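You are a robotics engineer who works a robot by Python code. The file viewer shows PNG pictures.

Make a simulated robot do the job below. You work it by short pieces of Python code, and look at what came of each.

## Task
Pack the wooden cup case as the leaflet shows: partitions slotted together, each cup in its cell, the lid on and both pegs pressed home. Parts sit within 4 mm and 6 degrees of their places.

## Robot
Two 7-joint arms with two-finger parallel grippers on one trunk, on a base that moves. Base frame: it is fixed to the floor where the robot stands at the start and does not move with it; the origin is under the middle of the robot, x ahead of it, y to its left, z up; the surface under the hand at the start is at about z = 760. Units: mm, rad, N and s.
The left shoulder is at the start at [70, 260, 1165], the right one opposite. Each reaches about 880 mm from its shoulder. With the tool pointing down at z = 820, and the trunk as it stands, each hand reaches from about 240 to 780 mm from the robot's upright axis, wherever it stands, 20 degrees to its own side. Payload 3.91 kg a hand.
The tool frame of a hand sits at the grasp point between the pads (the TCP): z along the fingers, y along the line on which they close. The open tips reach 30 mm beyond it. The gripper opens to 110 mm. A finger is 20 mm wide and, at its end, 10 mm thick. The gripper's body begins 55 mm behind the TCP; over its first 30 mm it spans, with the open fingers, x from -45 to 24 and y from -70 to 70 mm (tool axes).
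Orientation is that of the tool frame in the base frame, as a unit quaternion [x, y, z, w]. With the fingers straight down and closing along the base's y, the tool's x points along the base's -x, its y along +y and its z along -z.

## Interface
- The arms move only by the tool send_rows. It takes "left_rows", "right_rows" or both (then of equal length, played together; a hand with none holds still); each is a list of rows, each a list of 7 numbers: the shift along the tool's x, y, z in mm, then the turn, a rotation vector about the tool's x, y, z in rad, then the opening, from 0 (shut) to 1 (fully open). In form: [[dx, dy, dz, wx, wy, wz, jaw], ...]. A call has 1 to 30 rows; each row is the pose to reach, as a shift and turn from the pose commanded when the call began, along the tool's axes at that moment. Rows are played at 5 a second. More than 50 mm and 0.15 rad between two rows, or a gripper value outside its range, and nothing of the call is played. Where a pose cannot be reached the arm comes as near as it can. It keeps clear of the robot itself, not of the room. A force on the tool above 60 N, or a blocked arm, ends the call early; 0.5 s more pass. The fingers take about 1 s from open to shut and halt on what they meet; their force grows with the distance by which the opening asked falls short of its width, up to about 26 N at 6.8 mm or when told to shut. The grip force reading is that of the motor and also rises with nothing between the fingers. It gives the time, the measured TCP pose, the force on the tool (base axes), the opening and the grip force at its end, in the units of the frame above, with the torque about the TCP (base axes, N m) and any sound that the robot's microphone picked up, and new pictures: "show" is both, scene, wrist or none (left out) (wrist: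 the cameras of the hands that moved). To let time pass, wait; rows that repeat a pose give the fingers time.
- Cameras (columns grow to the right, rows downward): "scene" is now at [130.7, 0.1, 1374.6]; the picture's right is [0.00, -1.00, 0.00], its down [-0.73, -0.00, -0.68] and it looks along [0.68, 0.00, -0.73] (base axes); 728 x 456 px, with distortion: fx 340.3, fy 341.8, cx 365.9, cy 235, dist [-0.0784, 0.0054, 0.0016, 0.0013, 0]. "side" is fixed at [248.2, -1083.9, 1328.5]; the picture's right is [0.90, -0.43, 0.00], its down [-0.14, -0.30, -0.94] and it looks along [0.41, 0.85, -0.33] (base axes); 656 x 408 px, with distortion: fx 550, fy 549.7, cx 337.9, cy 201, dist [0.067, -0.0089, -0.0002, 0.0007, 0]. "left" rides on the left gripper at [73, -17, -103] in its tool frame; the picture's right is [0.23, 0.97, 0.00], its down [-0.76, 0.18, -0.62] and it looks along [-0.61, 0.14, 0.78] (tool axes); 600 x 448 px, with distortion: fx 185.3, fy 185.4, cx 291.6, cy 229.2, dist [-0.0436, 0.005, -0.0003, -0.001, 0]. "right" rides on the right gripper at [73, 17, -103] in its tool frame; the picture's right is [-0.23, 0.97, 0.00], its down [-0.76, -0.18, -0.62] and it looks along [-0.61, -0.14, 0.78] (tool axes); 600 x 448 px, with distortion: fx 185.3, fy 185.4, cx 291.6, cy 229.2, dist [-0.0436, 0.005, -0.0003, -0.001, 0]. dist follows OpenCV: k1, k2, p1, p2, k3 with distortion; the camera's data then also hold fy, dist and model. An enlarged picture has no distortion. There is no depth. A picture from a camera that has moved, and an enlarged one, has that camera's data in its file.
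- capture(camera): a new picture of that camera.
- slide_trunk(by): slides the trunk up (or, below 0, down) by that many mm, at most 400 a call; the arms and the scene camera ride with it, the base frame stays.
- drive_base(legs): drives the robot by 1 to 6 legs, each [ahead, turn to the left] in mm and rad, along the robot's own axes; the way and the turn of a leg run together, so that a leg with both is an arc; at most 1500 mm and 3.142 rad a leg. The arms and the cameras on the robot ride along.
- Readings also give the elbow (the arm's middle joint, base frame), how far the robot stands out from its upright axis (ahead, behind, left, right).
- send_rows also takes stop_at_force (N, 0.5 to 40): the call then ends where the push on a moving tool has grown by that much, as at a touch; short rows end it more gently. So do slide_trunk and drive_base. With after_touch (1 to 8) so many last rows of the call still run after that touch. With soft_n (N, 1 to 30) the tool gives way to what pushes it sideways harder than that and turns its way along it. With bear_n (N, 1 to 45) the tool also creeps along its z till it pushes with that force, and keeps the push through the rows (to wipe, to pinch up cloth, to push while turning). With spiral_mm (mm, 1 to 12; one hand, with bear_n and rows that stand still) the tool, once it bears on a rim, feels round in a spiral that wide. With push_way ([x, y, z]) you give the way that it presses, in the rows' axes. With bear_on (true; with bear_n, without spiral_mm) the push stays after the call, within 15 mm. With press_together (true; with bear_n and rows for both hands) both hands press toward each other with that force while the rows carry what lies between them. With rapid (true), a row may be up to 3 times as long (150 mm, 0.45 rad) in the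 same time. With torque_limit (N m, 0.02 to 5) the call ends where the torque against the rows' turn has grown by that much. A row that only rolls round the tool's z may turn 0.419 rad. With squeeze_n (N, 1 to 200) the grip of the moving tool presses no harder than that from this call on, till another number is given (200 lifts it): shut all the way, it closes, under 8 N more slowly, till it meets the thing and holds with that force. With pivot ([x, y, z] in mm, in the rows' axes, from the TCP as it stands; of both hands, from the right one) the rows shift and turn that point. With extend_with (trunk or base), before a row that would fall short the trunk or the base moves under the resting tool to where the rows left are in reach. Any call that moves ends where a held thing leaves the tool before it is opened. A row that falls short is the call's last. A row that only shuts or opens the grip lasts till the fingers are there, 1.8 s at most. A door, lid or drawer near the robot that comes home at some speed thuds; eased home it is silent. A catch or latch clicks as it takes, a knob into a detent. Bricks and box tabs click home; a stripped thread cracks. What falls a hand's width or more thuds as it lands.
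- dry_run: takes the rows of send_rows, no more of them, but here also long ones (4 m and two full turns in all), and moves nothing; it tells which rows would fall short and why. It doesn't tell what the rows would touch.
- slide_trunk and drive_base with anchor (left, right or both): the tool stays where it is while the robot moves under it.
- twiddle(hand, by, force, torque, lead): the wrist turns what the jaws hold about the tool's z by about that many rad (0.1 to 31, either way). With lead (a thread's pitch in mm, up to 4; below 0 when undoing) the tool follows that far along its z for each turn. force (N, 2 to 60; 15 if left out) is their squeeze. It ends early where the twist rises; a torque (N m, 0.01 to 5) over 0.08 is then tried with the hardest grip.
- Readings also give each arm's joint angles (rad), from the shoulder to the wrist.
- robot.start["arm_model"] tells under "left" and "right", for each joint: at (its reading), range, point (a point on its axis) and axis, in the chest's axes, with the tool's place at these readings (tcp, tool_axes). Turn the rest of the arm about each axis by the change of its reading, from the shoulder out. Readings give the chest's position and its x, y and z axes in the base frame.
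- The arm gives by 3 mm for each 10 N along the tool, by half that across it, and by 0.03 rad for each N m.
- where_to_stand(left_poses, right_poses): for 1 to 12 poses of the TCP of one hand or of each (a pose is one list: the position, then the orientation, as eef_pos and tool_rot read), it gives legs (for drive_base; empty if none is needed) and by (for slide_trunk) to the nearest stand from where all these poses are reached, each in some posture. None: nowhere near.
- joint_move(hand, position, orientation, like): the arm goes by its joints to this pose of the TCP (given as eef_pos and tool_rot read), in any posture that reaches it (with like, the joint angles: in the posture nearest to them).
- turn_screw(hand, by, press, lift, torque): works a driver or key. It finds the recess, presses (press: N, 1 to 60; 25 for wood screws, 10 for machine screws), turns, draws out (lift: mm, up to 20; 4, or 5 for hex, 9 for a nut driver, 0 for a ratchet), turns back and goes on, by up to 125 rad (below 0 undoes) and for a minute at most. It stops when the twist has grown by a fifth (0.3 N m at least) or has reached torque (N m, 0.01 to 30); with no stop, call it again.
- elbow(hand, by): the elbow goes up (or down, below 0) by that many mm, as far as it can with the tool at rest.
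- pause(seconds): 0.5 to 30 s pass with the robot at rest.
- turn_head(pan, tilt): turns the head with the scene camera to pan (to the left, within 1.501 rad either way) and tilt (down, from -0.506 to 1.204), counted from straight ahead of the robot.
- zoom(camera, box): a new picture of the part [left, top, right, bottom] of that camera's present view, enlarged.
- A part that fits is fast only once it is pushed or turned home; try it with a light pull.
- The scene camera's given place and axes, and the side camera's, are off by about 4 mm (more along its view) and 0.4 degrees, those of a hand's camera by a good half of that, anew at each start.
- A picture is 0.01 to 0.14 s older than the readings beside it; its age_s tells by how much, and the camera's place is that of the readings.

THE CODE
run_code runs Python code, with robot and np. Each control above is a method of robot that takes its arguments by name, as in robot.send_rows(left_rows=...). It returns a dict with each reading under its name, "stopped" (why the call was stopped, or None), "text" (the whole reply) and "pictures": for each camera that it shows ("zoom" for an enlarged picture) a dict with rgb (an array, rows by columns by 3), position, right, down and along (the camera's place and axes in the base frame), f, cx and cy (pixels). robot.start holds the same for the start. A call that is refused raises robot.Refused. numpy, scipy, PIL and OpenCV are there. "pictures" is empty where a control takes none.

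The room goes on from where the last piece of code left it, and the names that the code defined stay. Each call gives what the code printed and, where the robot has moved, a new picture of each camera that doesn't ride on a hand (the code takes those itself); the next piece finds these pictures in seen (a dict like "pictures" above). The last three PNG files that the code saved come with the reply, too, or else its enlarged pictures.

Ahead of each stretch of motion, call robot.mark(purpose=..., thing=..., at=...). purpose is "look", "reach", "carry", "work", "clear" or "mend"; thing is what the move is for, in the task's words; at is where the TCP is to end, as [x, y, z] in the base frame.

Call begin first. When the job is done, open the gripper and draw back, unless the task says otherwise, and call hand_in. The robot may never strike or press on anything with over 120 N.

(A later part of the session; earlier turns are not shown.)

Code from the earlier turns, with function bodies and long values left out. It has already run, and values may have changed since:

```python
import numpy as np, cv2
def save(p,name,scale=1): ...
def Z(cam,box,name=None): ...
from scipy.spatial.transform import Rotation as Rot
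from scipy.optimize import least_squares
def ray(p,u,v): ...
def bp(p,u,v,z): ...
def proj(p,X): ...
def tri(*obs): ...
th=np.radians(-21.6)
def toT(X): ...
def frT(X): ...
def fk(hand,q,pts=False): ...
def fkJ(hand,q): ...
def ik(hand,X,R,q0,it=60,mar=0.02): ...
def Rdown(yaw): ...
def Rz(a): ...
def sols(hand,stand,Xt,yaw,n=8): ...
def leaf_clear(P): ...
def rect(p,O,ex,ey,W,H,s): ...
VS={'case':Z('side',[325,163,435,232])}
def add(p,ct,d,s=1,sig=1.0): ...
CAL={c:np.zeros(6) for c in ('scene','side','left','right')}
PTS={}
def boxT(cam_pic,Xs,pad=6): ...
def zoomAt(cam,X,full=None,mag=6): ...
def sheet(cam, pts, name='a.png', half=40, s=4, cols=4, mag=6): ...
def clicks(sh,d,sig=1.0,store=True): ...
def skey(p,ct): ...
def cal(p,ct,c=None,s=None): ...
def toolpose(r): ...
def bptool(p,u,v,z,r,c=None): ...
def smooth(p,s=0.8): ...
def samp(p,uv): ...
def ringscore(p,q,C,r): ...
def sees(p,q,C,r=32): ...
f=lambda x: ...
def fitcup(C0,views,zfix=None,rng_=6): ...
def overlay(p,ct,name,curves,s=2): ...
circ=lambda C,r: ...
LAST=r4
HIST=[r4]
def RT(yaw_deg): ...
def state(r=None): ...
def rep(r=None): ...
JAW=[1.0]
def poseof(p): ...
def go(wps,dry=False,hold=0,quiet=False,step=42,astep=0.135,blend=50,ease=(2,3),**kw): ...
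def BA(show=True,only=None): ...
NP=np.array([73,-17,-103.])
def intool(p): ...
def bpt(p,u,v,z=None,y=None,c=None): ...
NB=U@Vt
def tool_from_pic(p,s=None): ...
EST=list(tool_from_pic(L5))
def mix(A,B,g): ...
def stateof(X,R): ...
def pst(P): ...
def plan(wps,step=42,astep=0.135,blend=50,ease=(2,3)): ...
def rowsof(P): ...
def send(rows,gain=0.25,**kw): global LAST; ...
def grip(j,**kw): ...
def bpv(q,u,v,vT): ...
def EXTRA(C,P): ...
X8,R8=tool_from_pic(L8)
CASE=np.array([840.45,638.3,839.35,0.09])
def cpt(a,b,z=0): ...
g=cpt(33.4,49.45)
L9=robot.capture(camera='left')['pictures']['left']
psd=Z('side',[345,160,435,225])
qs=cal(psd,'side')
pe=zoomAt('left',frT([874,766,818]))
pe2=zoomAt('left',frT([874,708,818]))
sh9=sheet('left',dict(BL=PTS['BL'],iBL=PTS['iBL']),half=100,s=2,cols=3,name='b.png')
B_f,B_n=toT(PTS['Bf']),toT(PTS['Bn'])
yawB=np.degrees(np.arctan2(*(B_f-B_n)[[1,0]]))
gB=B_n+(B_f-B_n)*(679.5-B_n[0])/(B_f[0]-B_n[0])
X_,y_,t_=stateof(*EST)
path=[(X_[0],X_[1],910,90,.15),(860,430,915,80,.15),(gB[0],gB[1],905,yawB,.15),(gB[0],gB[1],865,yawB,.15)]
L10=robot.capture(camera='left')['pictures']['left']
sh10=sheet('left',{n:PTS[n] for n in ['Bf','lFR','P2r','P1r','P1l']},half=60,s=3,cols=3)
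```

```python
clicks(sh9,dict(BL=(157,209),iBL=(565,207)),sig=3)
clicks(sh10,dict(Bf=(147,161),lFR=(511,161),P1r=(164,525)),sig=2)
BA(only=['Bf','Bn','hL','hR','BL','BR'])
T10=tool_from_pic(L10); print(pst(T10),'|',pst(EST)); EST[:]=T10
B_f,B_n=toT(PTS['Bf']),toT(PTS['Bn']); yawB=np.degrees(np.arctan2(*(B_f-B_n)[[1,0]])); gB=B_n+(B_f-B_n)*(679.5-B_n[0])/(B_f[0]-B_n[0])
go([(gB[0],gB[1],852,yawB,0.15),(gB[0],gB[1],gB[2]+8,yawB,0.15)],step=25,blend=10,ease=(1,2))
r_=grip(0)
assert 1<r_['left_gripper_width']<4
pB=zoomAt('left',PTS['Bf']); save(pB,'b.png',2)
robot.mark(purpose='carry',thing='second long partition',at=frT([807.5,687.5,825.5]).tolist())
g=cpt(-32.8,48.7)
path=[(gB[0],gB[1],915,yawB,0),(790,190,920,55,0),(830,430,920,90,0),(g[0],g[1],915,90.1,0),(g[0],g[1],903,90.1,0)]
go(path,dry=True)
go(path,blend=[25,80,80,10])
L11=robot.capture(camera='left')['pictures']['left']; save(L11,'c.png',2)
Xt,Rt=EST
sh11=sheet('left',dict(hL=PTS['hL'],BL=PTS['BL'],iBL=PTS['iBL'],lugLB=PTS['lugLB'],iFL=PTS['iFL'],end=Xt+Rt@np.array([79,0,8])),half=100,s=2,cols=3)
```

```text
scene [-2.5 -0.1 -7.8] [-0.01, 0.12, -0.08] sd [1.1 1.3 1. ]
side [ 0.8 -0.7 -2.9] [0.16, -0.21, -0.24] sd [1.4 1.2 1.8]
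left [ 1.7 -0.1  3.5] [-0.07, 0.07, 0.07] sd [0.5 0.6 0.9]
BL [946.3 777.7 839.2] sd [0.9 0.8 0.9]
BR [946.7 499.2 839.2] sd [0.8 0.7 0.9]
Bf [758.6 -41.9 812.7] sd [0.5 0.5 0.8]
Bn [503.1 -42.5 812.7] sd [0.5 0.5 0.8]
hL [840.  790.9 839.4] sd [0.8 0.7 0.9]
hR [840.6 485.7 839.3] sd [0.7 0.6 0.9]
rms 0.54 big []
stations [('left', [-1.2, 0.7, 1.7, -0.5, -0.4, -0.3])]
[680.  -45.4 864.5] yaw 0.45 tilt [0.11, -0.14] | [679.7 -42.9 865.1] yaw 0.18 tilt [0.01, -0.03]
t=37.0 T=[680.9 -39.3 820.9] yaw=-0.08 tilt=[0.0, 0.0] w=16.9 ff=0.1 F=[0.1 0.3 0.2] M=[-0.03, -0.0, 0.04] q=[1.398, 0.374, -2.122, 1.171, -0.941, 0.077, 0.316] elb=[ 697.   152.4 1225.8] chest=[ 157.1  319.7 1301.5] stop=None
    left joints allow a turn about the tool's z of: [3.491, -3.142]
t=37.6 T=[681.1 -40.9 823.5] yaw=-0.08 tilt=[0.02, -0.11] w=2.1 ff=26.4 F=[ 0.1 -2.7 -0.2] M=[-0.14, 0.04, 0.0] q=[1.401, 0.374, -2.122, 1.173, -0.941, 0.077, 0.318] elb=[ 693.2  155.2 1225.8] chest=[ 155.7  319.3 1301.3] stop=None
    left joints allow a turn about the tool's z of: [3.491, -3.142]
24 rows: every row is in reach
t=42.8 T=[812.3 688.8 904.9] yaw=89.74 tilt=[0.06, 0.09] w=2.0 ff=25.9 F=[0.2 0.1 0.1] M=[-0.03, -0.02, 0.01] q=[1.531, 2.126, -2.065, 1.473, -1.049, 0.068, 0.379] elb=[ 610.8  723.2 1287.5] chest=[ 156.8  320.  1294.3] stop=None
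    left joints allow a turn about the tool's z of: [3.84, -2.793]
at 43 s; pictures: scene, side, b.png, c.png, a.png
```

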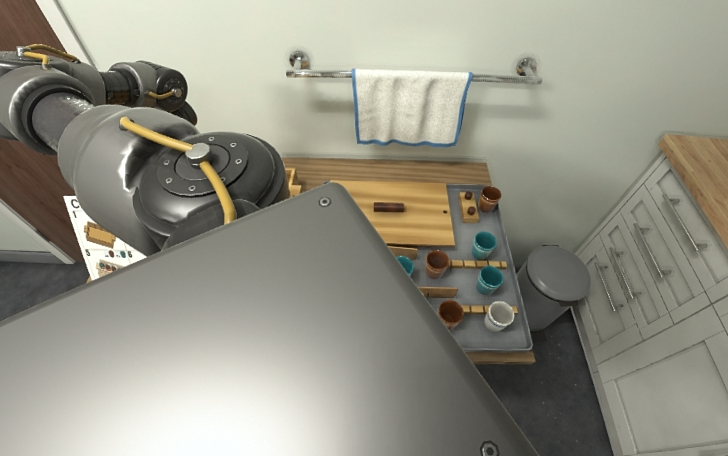

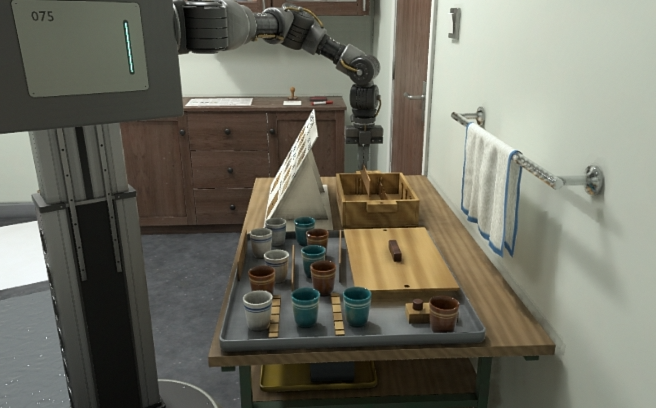

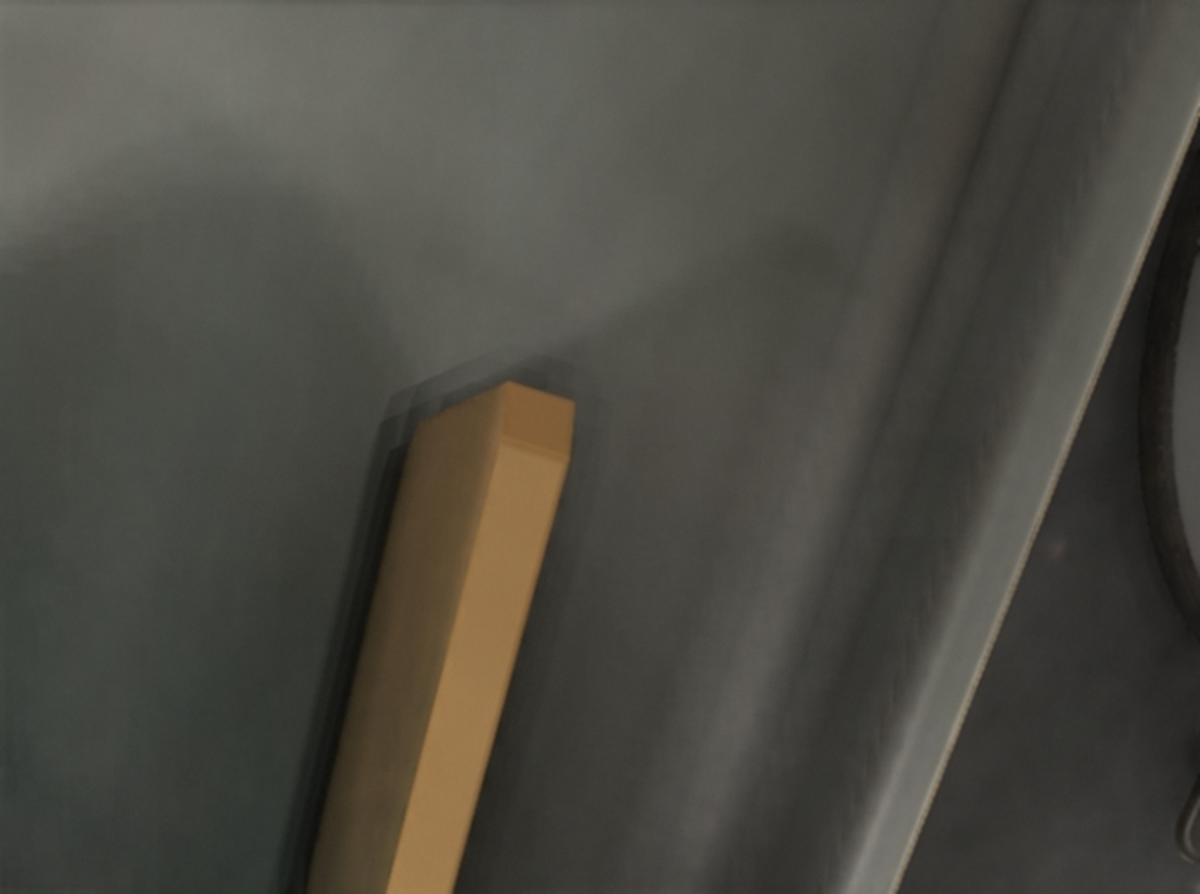

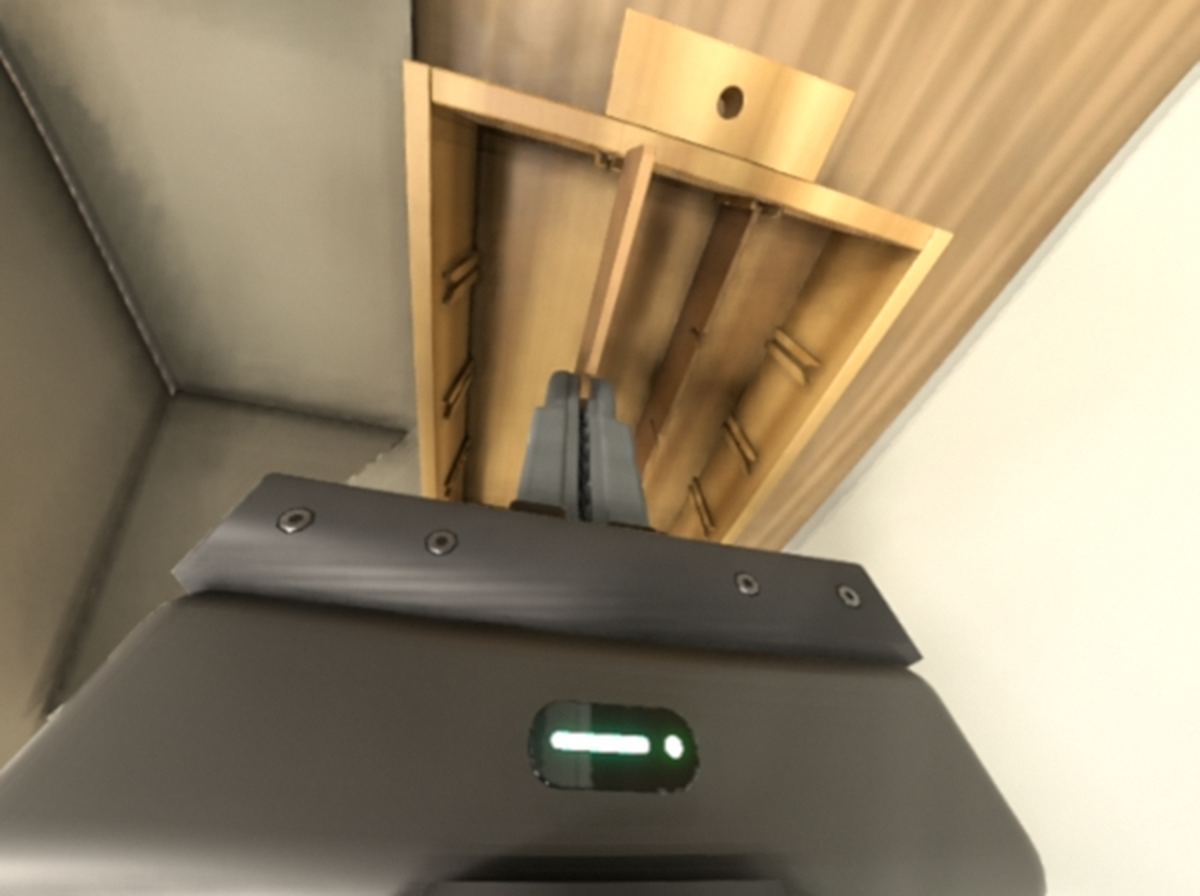

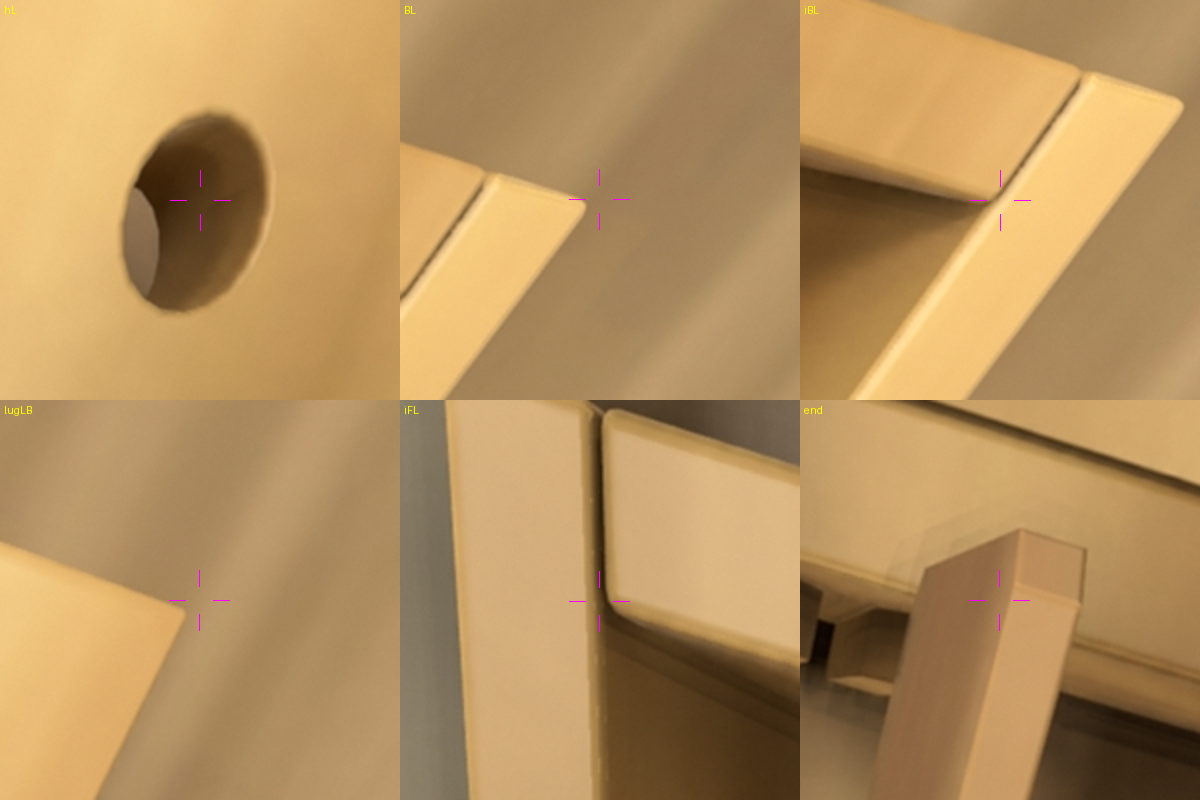

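```python
clicks(sh11,dict(hL=(196,212),BL=(590,203),iBL=(997,201),lugLB=(188,609),iFL=(600,610)),sig=2)
BA(only=['hL','hR','BL','BR','iBL','iBR','iFL','FR'])
e=clicks(sh11,dict(end=(1046,595)),store=False)['end']
print('end in tool at grasp',bpt(pB,536/2-.25,447/2-.25,9),' now',bpt(e[0],e[2],e[3],9), 'if y=-0.4:',bpt(e[0],e[2],e[3],y=-0.4))
T11=tool_from_pic(L11); print(pst(T11),'|',pst(EST))
psd=Z('side',[325,150,415,215]); save(psd,'c.png',2)
COV=np.diag([1.3]*3+[np.radians(.15)]*3)**2
def kf_update(M,sp=1.3,sr=0.22):
    global COV
    y=np.r_[M[0]-EST[0],Rot.from_matrix(M[1]@EST[1].T).as_rotvec()]; Rm=np.diag([sp]*3+[np.radians(sr)]*3)**2
    K=COV@np.linalg.inv(COV+Rm); d=K@y; COV=(np.eye(6)-K)@COV
    EST[:]=[EST[0]+d[:3],Rot.from_rotvec(d[3:]).as_matrix()@EST[1]]
def send(rows,gain=1,**kw):
    global LAST,COV
    LAST=robot.send_rows(left_rows=rows,**kw); HIST.append(LAST); JAW[0]=rows[-1][6]
    M=list(toolpose(LAST)); X0,R0=EST; e=rows[-1]; d=R0@np.array(e[:3])
    EST[:]=[X0+d,R0@Rot.from_rotvec(e[3:6]).as_matrix()]
    F=np.eye(6); F[:3,3:]=-np.array([[0,-d[2],d[1]],[d[2],0,-d[0]],[-d[1],d[0],0]]); COV=F@COV@F.T+np.diag([.15]*3+[1e-4]*3)**2
    if LAST['stopped'] or np.linalg.norm(EST[0]-M[0])>9 or 'bear_n' in kw or 'soft_n' in kw:
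        EST[:]=M; COV=np.diag([1.3]*3+[np.radians(.2)]*3)**2; print('   (pose estimate reset)')
    elif np.linalg.norm(LAST['left_force'])<2.5 and np.linalg.norm(d)>1: kf_update(M)
    return LAST
EST[:]=T11
```

```text
scene [-2.4 -0.1 -7.7] [-0.01, 0.12, -0.09] sd [1.1 1.3 1. ]
side [ 0.8 -0.7 -2.8] [0.16, -0.21, -0.24] sd [1.4 1.2 1.7]
left [ 1.7 -0.1  3.5] [-0.06, 0.07, 0.07] sd [0.5 0.6 0.9]
BL [946.2 777.6 839.2] sd [0.8 0.7 0.9]
BR [946.7 499.1 839.1] sd [0.8 0.7 0.9]
FR [734.  498.5 839.1] sd [0.7 0.7 0.9]
hL [840.  790.7 839.4] sd [0.7 0.7 0.9]
hR [840.6 485.6 839.3] sd [0.7 0.6 0.9]
iBL [937.4 769.1 839.2] sd [0.8 0.7 0.9]
iBR [937.8 507.5 839.2] sd [0.8 0.7 0.9]
iFL [742.8 768.2 839.2] sd [0.7 0.7 0.9]
rms 0.53 big []
stations [('left', [-1.2, 0.7, 1.7, -0.5, -0.4, -0.3])]
end in tool at grasp [77.7 -0.5  9. ]  now [77.6 -0.4  9. ] if y=-0.4: [77.6 -0.4  9. ]
[810.8 689.6 904.8] yaw 89.85 tilt [0.01, 0.09] | [808.8 687.4 903.5] yaw 90.01 tilt [0.02, 0.02]
at 43 s; pictures: c.png
```

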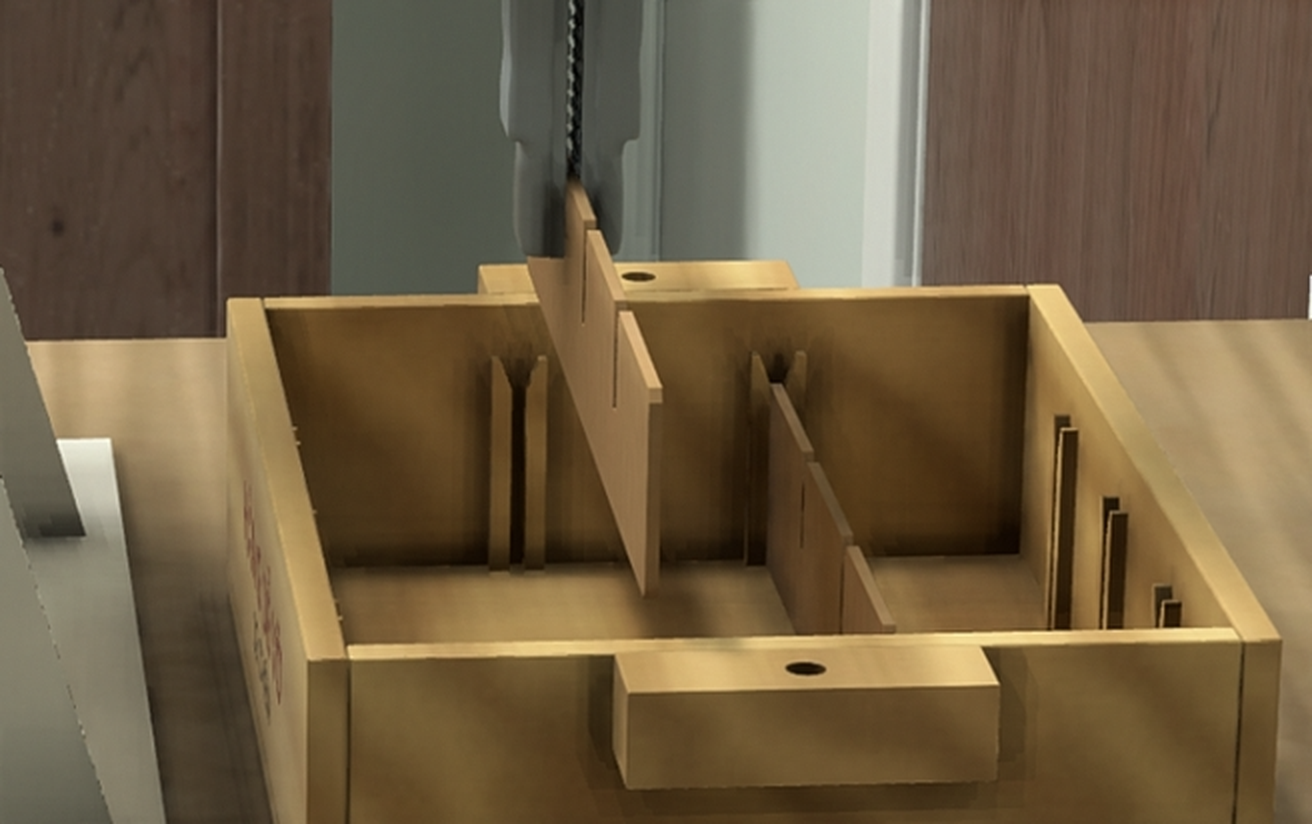

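```python
qs=cal(psd,'side'); print(bpv(qs,655/2-.25,387/2-.25,511.6),bpv(qs,805/2-.25,668/2-.25,485.6))
CASE[:]=[840.3,638.15,839.3,0.11]
g=cpt(-32.6,50.0)
robot.mark(purpose='carry',thing='second long partition',at=frT([g[0],g[1],826]).tolist())
go([(g[0],g[1],899,90.11,0),(g[0],g[1],825.3,90.11,0)],step=5,blend=2,ease=(0,1),stop_at_force=8)
L12=robot.capture(camera='left')['pictures']['left']; save(L12,'a.png',2)
psd=Z('side',[325,160,415,225]); save(psd,'c.png',2)
```

```text
[810.1 511.6 894.8] [840.6 485.6 839.1]
t=46.6 T=[806.6 687.3 826.6] yaw=90.25 tilt=[0.09, -0.06] w=2.0 ff=26.3 F=[3.6 2.5 5.4] M=[-0.16, -0.08, -0.06] q=[1.749, 2.063, -2.435, 1.342, -0.86, 0.066, 0.367] elb=[ 625.1  707.9 1244.2] chest=[ 156.1  319.7 1293.6] stop=None
    left joints allow a turn about the tool's z of: [3.84, -2.967]
at 47 s; pictures: scene, side, a.png, c.png
```

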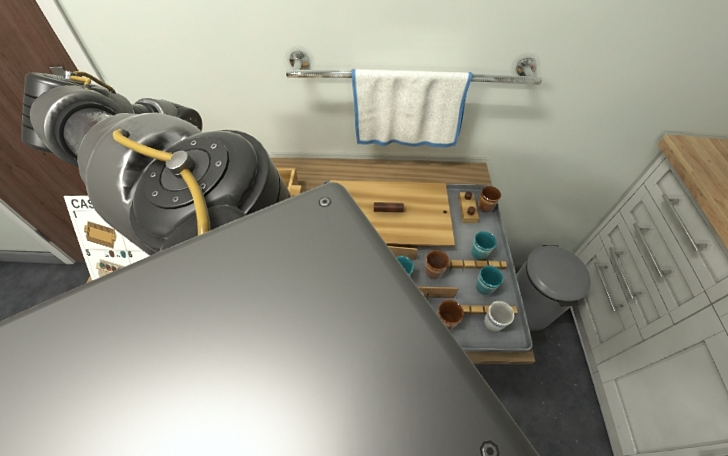

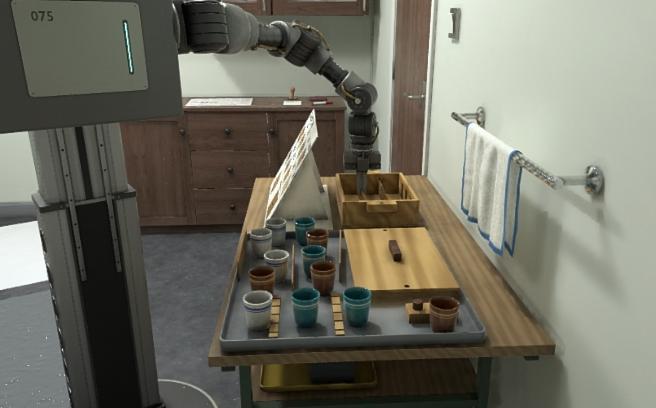

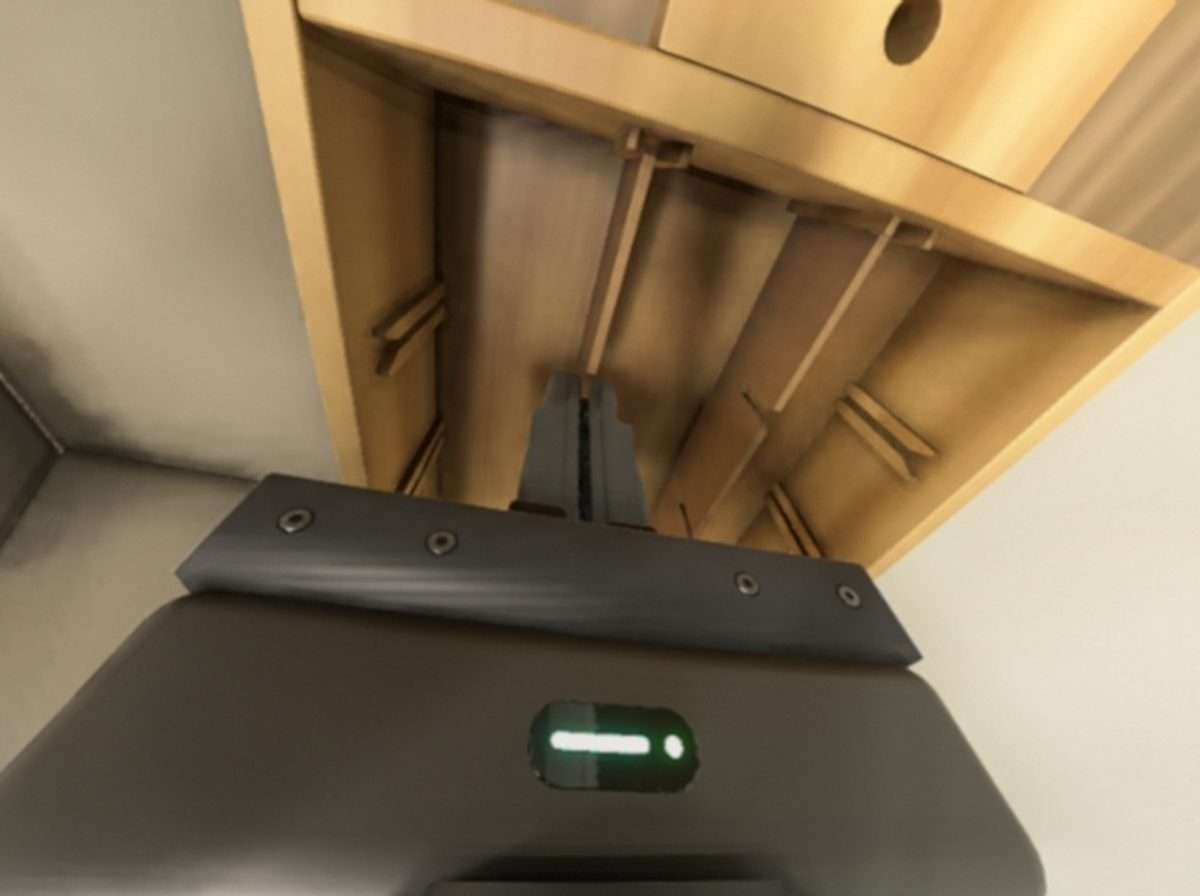

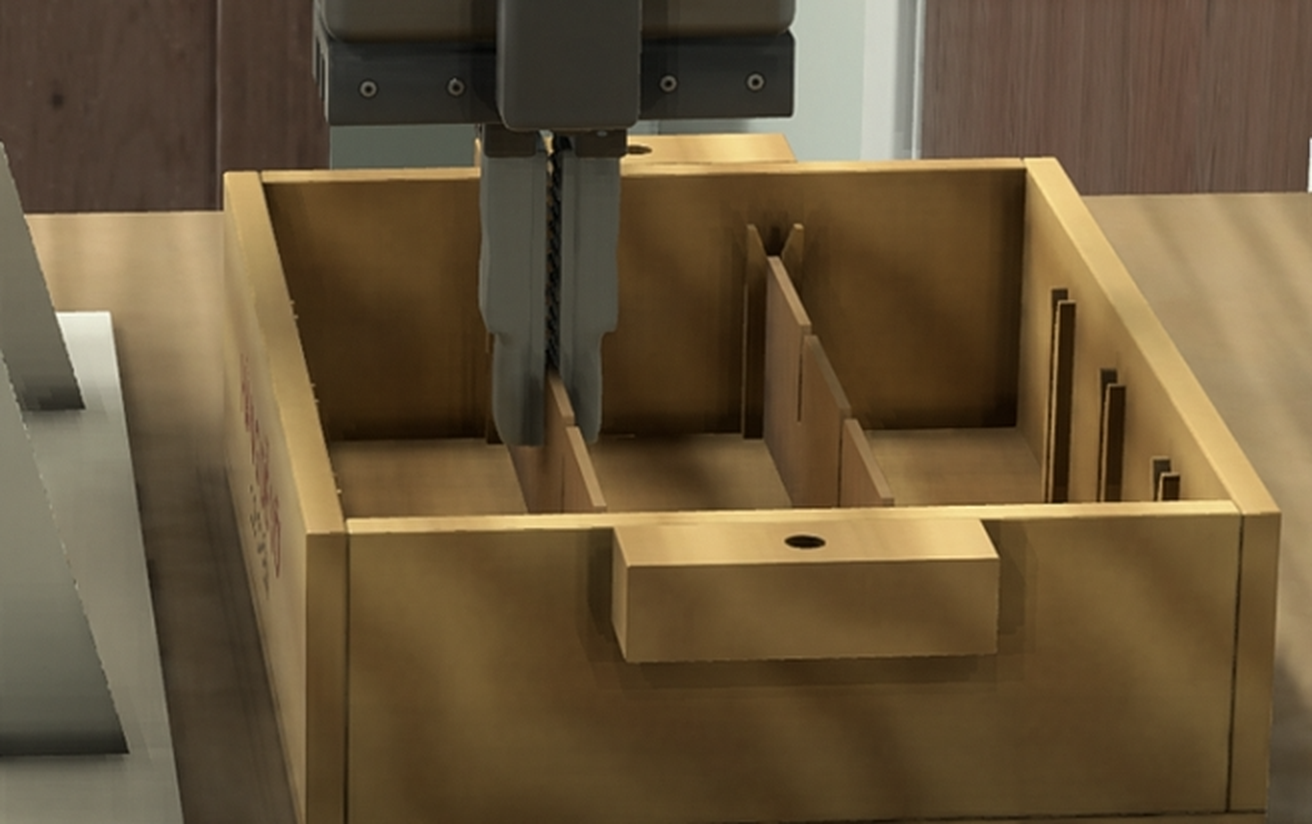

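```python
robot.mark(purpose='clear',thing='second long partition',at=frT([807,687,910]).tolist())
grip(0.13)
EST[0]=frT([805.9,686.7,825.3]); COV=np.diag([1.]*3+[np.radians(.12)]*3)**2
def pgrasp(n,off):
    a,b=toT(PTS[n+'l']),toT(PTS[n+'r']); d=(a-b)/np.linalg.norm(a-b); return (a+b)/2+d*off,np.degrees(np.arctan2(d[1],d[0]))
g2,y2=pgrasp('P2',12); g1,y1=pgrasp('P1',64); g0,y0=pgrasp('P0',-12); print(g2,y2,g1,y1,g0,y0)
X_,y_,t_=stateof(*EST)
up=(X_[0],X_[1],910,90,.13)
go([up,(810,430,915,90,.13),(g2[0],g2[1],905,y2,.13),(g2[0],g2[1],828,y2,.13),(g2[0],g2[1],915,y2,.13),(850,430,915,10,0),(852,704,915,0,0),(852,704,833,0,0)],dry=True)
go([up,(810,430,915,90,.13),(g1[0],g1[1],905,y1,.13),(g1[0],g1[1],824,y1,.13),(g1[0],g1[1],915,y1,.13),(880,430,915,10,0),(904,572,915,0,0),(904,572,830,0,0)],dry=True)
for dz in (0,60,130):
  for yy in (y0,y0-180):
    print(dz,yy); go([up,(810,430,915-dz,90,.13),(620,260,905-dz,yy,.13),(g0[0],g0[1],905-dz,yy,.13),(g0[0],g0[1],822-dz,yy,.13)],dry=True)
```

```text
t=47.8 T=[806.8 687.4 826.5] yaw=90.25 tilt=[-0.03, 0.16] w=14.0 ff=0.0 F=[ 0.8 -1.1 -0.8] M=[0.02, -0.05, 0.03] q=[1.747, 2.063, -2.433, 1.344, -0.862, 0.065, 0.367] elb=[ 625.1  707.9 1244.2] chest=[ 156.4  320.4 1293.8] stop=None
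    left joints allow a turn about the tool's z of: [3.84, -2.967]
[713.2 276.1 812.6] 85.77419205038176 [603.3 242.9 812.5] 90.1516111543271 [483.5 271.8 812.6] 90.47018515187902
34 rows: every row is in reach
34 rows: every row is in reach
0 90.47018515187902
21 rows: left hand would fall short: row 16, 17, 18, 19 (row 16: joint 3, 4 at its end (1 is at the shoulder); short by 10.0 mm and 0.0 rad; another posture of the arm reaches the last pose; with extend_with the robot looks for a place from which the rows are in reach)
0 -89.52981484812098
37 rows: left hand would fall short: row 26, 27, 28 (row 26: joint 3, 4 at its end (1 is at the shoulder); short by 7.0 mm and 0.017 rad; another posture of the arm reaches the last pose; with extend_with the robot looks for a place from which the rows are in reach)
60 90.47018515187902
21 rows: every row is in reach
60 -89.52981484812098
37 rows: every row is in reach
130 90.47018515187902
22 rows: every row is in reach
130 -89.52981484812098
37 rows: every row is in reach
at 48 s; pictures: scene, side
```

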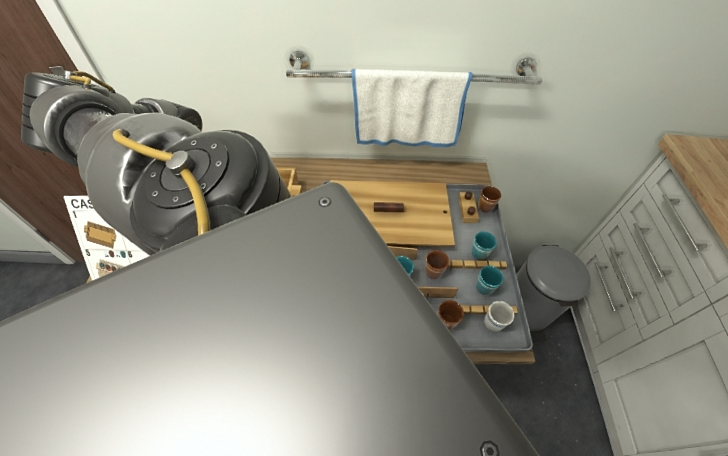

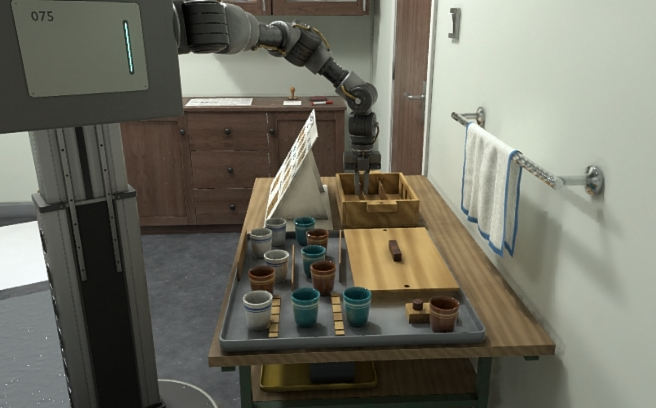

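```python
EST[0]=frT([806.3,687.0,825.6])
def tiles(cam='left',boxes=None):
    if boxes is None: boxes=[[x,y,x+200,y+149] for y in (0,135) for x in (0,133,266,399)]
    return [Z(cam,b) for b in boxes]
def body_mask(X,Xt,Rt,w):
    # True where the ray from the camera to X is free of body and fingers (tool frame test)
    P=(X-Xt)@Rt; c=NP+NB@CAL['left'][:3]; d=P-c
    xb=c[0]+d[:,0]*(-55-c[2])/d[:,2]; yb=c[1]+d[:,1]*(-55-c[2])/d[:,2]; ok=~((xb<27)&(np.abs(yb)<85))
    for z in np.linspace(-55,31,18):
        x=c[0]+d[:,0]*(z-c[2])/d[:,2]; y=c[1]+d[:,1]*(z-c[2])/d[:,2]
        ok&=~((np.abs(x)<13)&(np.abs(y)>w/2-2)&(np.abs(y)<w/2+19)&(P[:,2]>z))
    return ok
def seg(a,b,step=3):
    a,b=np.array(a,float),np.array(b,float); n=max(2,int(np.linalg.norm(b-a)/step)); t=(np.arange(n)+.5)/n
    return a+t[:,None]*(b-a),np.tile((b-a)/np.linalg.norm(b-a),(n,1))
def model(segs,step=3):
    o=[seg(a,b,step) for a,b in segs]; return np.vstack([x[0] for x in o]),np.vstack([x[1] for x in o])
HW,HL=106.3,139.3
CSEG=[((s*a,-b+3,0),(s*a,b-3,0)) for s in(1,-1) for a,b in((HW,HL),(HW-9,HL-9))]+[((-HW+12,s*(HL-9),0),(HW-12,s*(HL-9),0)) for s in(1,-1)]+[((-HW+2,s*HL,0),(HW-2,s*HL,0)) for s in (1,-1)]+[((-38,s*165.5,0),(38,s*165.5,0)) for s in (1,-1)]+[((a,s*141,0),(a,s*164,0)) for s in(1,-1) for a in(-39.8,39.8)]
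CM=model(CSEG)
def objpose(x): return frT(x[:3]),Rz(th+np.radians(x[3]))@Rot.from_rotvec(np.radians([x[4],x[5],0])).as_matrix()
def edgefit(pics,cts,M,x0,prior,masks=None,wins=(3.5,2,1,0.7),draw=None,verbose=True):
    # x = u,v,z,yaw,roll,pitch of the object; wins: search half width in mm
    x=np.array(x0,float); qs=[cal(p,c) for p,c in zip(pics,cts)]; prior=np.array(prior,float)
    for win in wins:
        O,R=objpose(x); X=O+M[0]@R.T; D=M[1]@R.T; items=[]
        for p,q,c in zip(pics,qs,cts):
            dep=(X-q['position'])@q['along']; uv=proj(q,X); h,w=p['rgb'].shape[:2]
            ok=(dep>15)&(uv[:,0]>12)&(uv[:,0]<w-12)&(uv[:,1]>12)&(uv[:,1]<h-12)
            if masks: ok&=masks(X,q,c)
            idx=np.where(ok)[0]
            if not len(idx): continue
            uv=uv[idx]; t=proj(q,X[idx]+D[idx])-uv; t/=np.linalg.norm(t,axis=1)[:,None]; n=np.stack([-t[:,1],t[:,0]],1)
            ppm=p['f']/dep[idx]; k=np.linspace(-1,1,41); half=np.maximum(win*ppm,2.0); off=k[None]*half[:,None]
            prof=0
            for a in (-3,-1.5,0,1.5,3):
                pts=uv[:,None]+off[...,None]*n[:,None]+a*t[:,None]
                prof=prof+samp(p,(pts+.7*n[:,None]).reshape(-1,2))-samp(p,(pts-.7*n[:,None]).reshape(-1,2))
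            gm=np.linalg.norm(prof.reshape(len(idx),41,3)/5,axis=2); j=(gm*(1-0.3*k**2)).argmax(1); gmax=gm[np.arange(len(idx)),j]
            good=(gmax>0.22)&(j>0)&(j<40); tgt=uv+off[np.arange(len(idx)),j][:,None]*n
            if good.any(): items.append((q,idx[good],tgt[good],n[good],ppm[good],p))
        def res(x,pri=True):
            O,R=objpose(x); r=[np.sum((proj(q,O+M[0][i]@R.T)-tg)*n,1)/np.maximum(ppm,2.5)/0.35 for q,i,tg,n,ppm,p in items]
            r=np.concatenate(r); 
            if not pri: return r*0.35
            r=r/np.sqrt(1+(r/(1+win*.5))**2)
            return np.r_[r/3,(x-x0)/prior]
        sol=least_squares(res,x,x_scale=[1,1,1,.2,.2,.2]); x=sol.x
    r=res(x,False); sd=np.sqrt(np.diag(np.linalg.inv(sol.jac.T@sol.jac)))
    if verbose: print('fit',x.round(2).tolist(),'sd',sd.round(2).tolist(),'n',len(r),'med|r|',np.median(np.abs(r)).round(2))
    return x
def tool_by_case(x):
    # tool pose if the case is where CASE says
    Xc,Rc=tool_from_pic(CUR); O,R=objpose(x); O0,R0=objpose(np.r_[CASE,0,0]); D=R0@R.T
    return [O0+D@(Xc-O),D@Rc]
def look_case(draw='a.png',held=None):
    global CUR
    CUR=robot.capture(camera='left')['pictures']['left']; ts=tiles(); Xc,Rc=tool_from_pic(CUR); w=LAST['left_gripper_width']
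    x=edgefit(ts,['left']*len(ts),CM,np.r_[CASE,0,0],[3,3,2,.5,.25,.25],masks=lambda X,q,c:body_mask(X,Xc,Rc,w))
    O,R=objpose(x)
    if draw: overlay(CUR,'left',draw,[O+seg(a,b,8)[0]@R.T for a,b in CSEG])
    T_=tool_by_case(x); print('tool by case',pst(T_),'| EST',pst(EST)); return x,T_
x_,T_=look_case()
def side_case():
    p=Z('side',[325,163,435,232]); SEG=[((-HW,-HL+3,0),(-HW,HL-3,0)),((HW,-HL+3,0),(HW,HL-3,0)),((HW-9,-HL+12,0),(HW-9,HL-12,0)),((-HW+9,-HL+12,0),(-HW+9,HL-12,0)),((-HW+2,HL,0),(-42,HL,0)),((42,HL,0),(HW-2,HL,0)),((-38,165.5,0),(38,165.5,0)),((-38,-165.5,0),(38,-165.5,0)),((-HW+2,-HL,0),(-42,-HL,0)),((42,-HL,0),(HW-2,-HL,0)),((HW,-HL,-3),(HW,-HL,-70))]
    return p,SEG
pS,SSEG=side_case(); SM=model(SSEG,2)
for p in (VS['case'],pS): edgefit([p],['side'],SM,np.r_[CASE,0,0],[3,3,.05,.5,.01,.01],wins=(2,1.2,1))
```

```text
fit [840.65, 639.09, 838.74, 0.26, 0.04, -0.28] sd [0.42, 0.08, 0.31, 0.08, 0.17, 0.23] n 362 med|r| 0.17
tool by case [807.8 686.9 827.2] yaw 90.07 tilt [-0.24, 0.01] | EST [806.3 687.  825.6] yaw 90.11 tilt [-0.0, 0.0]
fit [840.08, 637.79, 839.33, 0.12, 0.0, -0.0] sd [0.07, 0.37, 0.05, 0.05, 0.01, 0.01] n 756 med|r| 0.16
fit [839.9, 637.93, 839.32, 0.24, 0.0, -0.0] sd [0.08, 0.37, 0.05, 0.05, 0.01, 0.01] n 726 med|r| 0.17
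at 48 s; pictures: a.png
```

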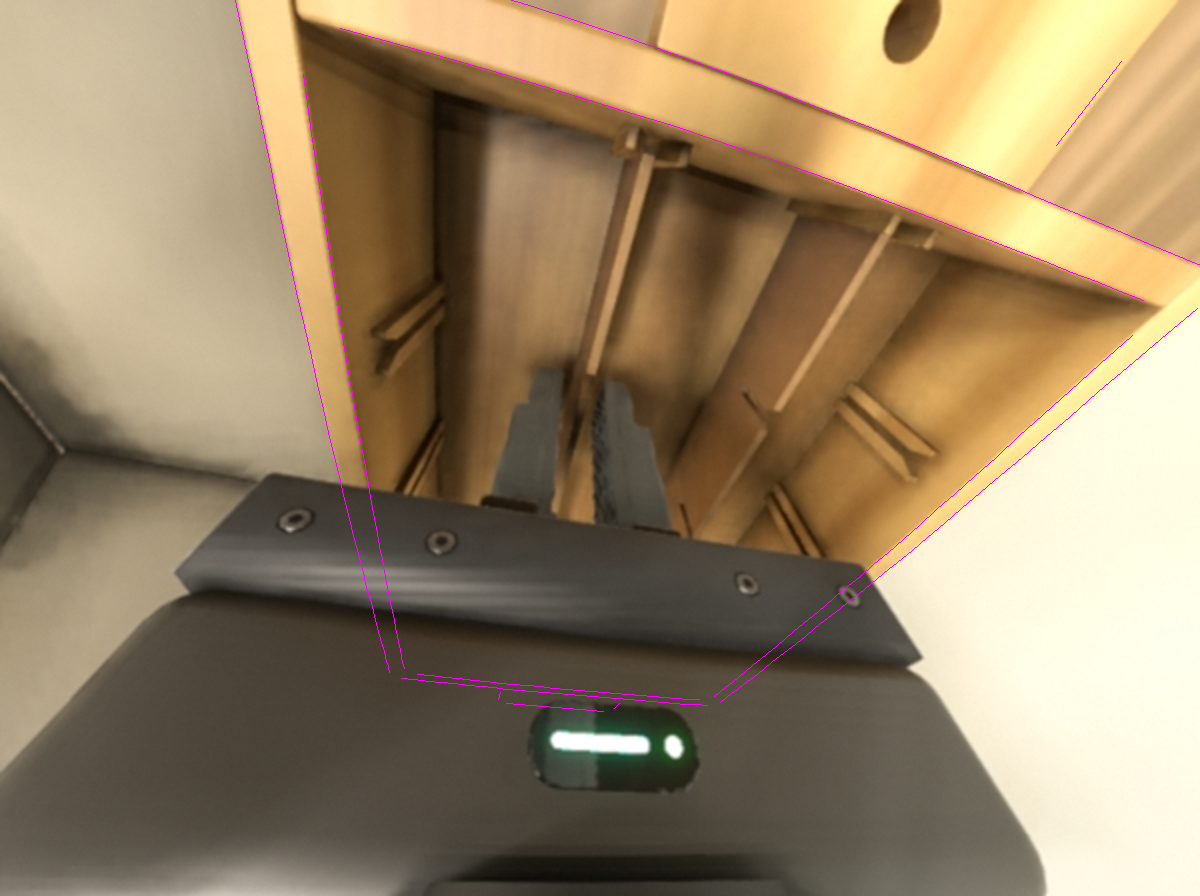

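```python
SIDE0=edgefit([VS['case']],['side'],SM,np.r_[CASE,0,0],[3,3,.05,.5,.01,.01],wins=(2,1.2,1),verbose=False); CASE0=CASE.copy()
def track_case():
    p,_=side_case(); x=edgefit([p],['side'],SM,np.r_[CASE+SIDE0[:4]-CASE0,0,0],[3,3,.05,.5,.01,.01],wins=(2,1.2,1),verbose=False)
    CASE[:]=CASE0+x[:4]-SIDE0[:4]; print('CASE',CASE.round(2).tolist()); return p
track_case()
PSEG=[((-94,s*2,0),(94,s*2,0)) for s in (1,-1)]; PM=model(PSEG,2)
robot.mark(purpose='reach',thing='first short partition',at=frT([g2[0],g2[1],828]).tolist())
X_,y_,t_=stateof(*EST)
go([(X_[0],X_[1],910,90,.13),(810,430,915,90,.13),(g2[0],g2[1],905,y2,.13),(g2[0],g2[1],860,y2,.13)],blend=[25,100,30],ease=(2,4))
CUR=robot.capture(camera='left')['pictures']['left']; save(CUR,'b.png',2)
sh13=sheet('left',{n:PTS[n] for n in ['P2l','P2r','lFL','lidL','P1l','P0l']},half=100,s=2,cols=3)
```

```text
CASE [840.11, 638.2, 839.32, 0.23]
t=51.4 T=[712.5 275.  859.7] yaw=86.18 tilt=[-0.16, -0.03] w=14.0 ff=0.0 F=[0.2 0.6 0.4] M=[0.02, 0.01, -0.01] q=[1.438, 1.241, -2.129, 2.061, -0.965, -0.34, 1.679] elb=[ 787.5  457.  1261. ] chest=[ 156.3  319.9 1294.2] stop=None
    left joints allow a turn about the tool's z of: [4.712, -1.222]
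at 51 s; pictures: scene, side, b.png, a.png
```

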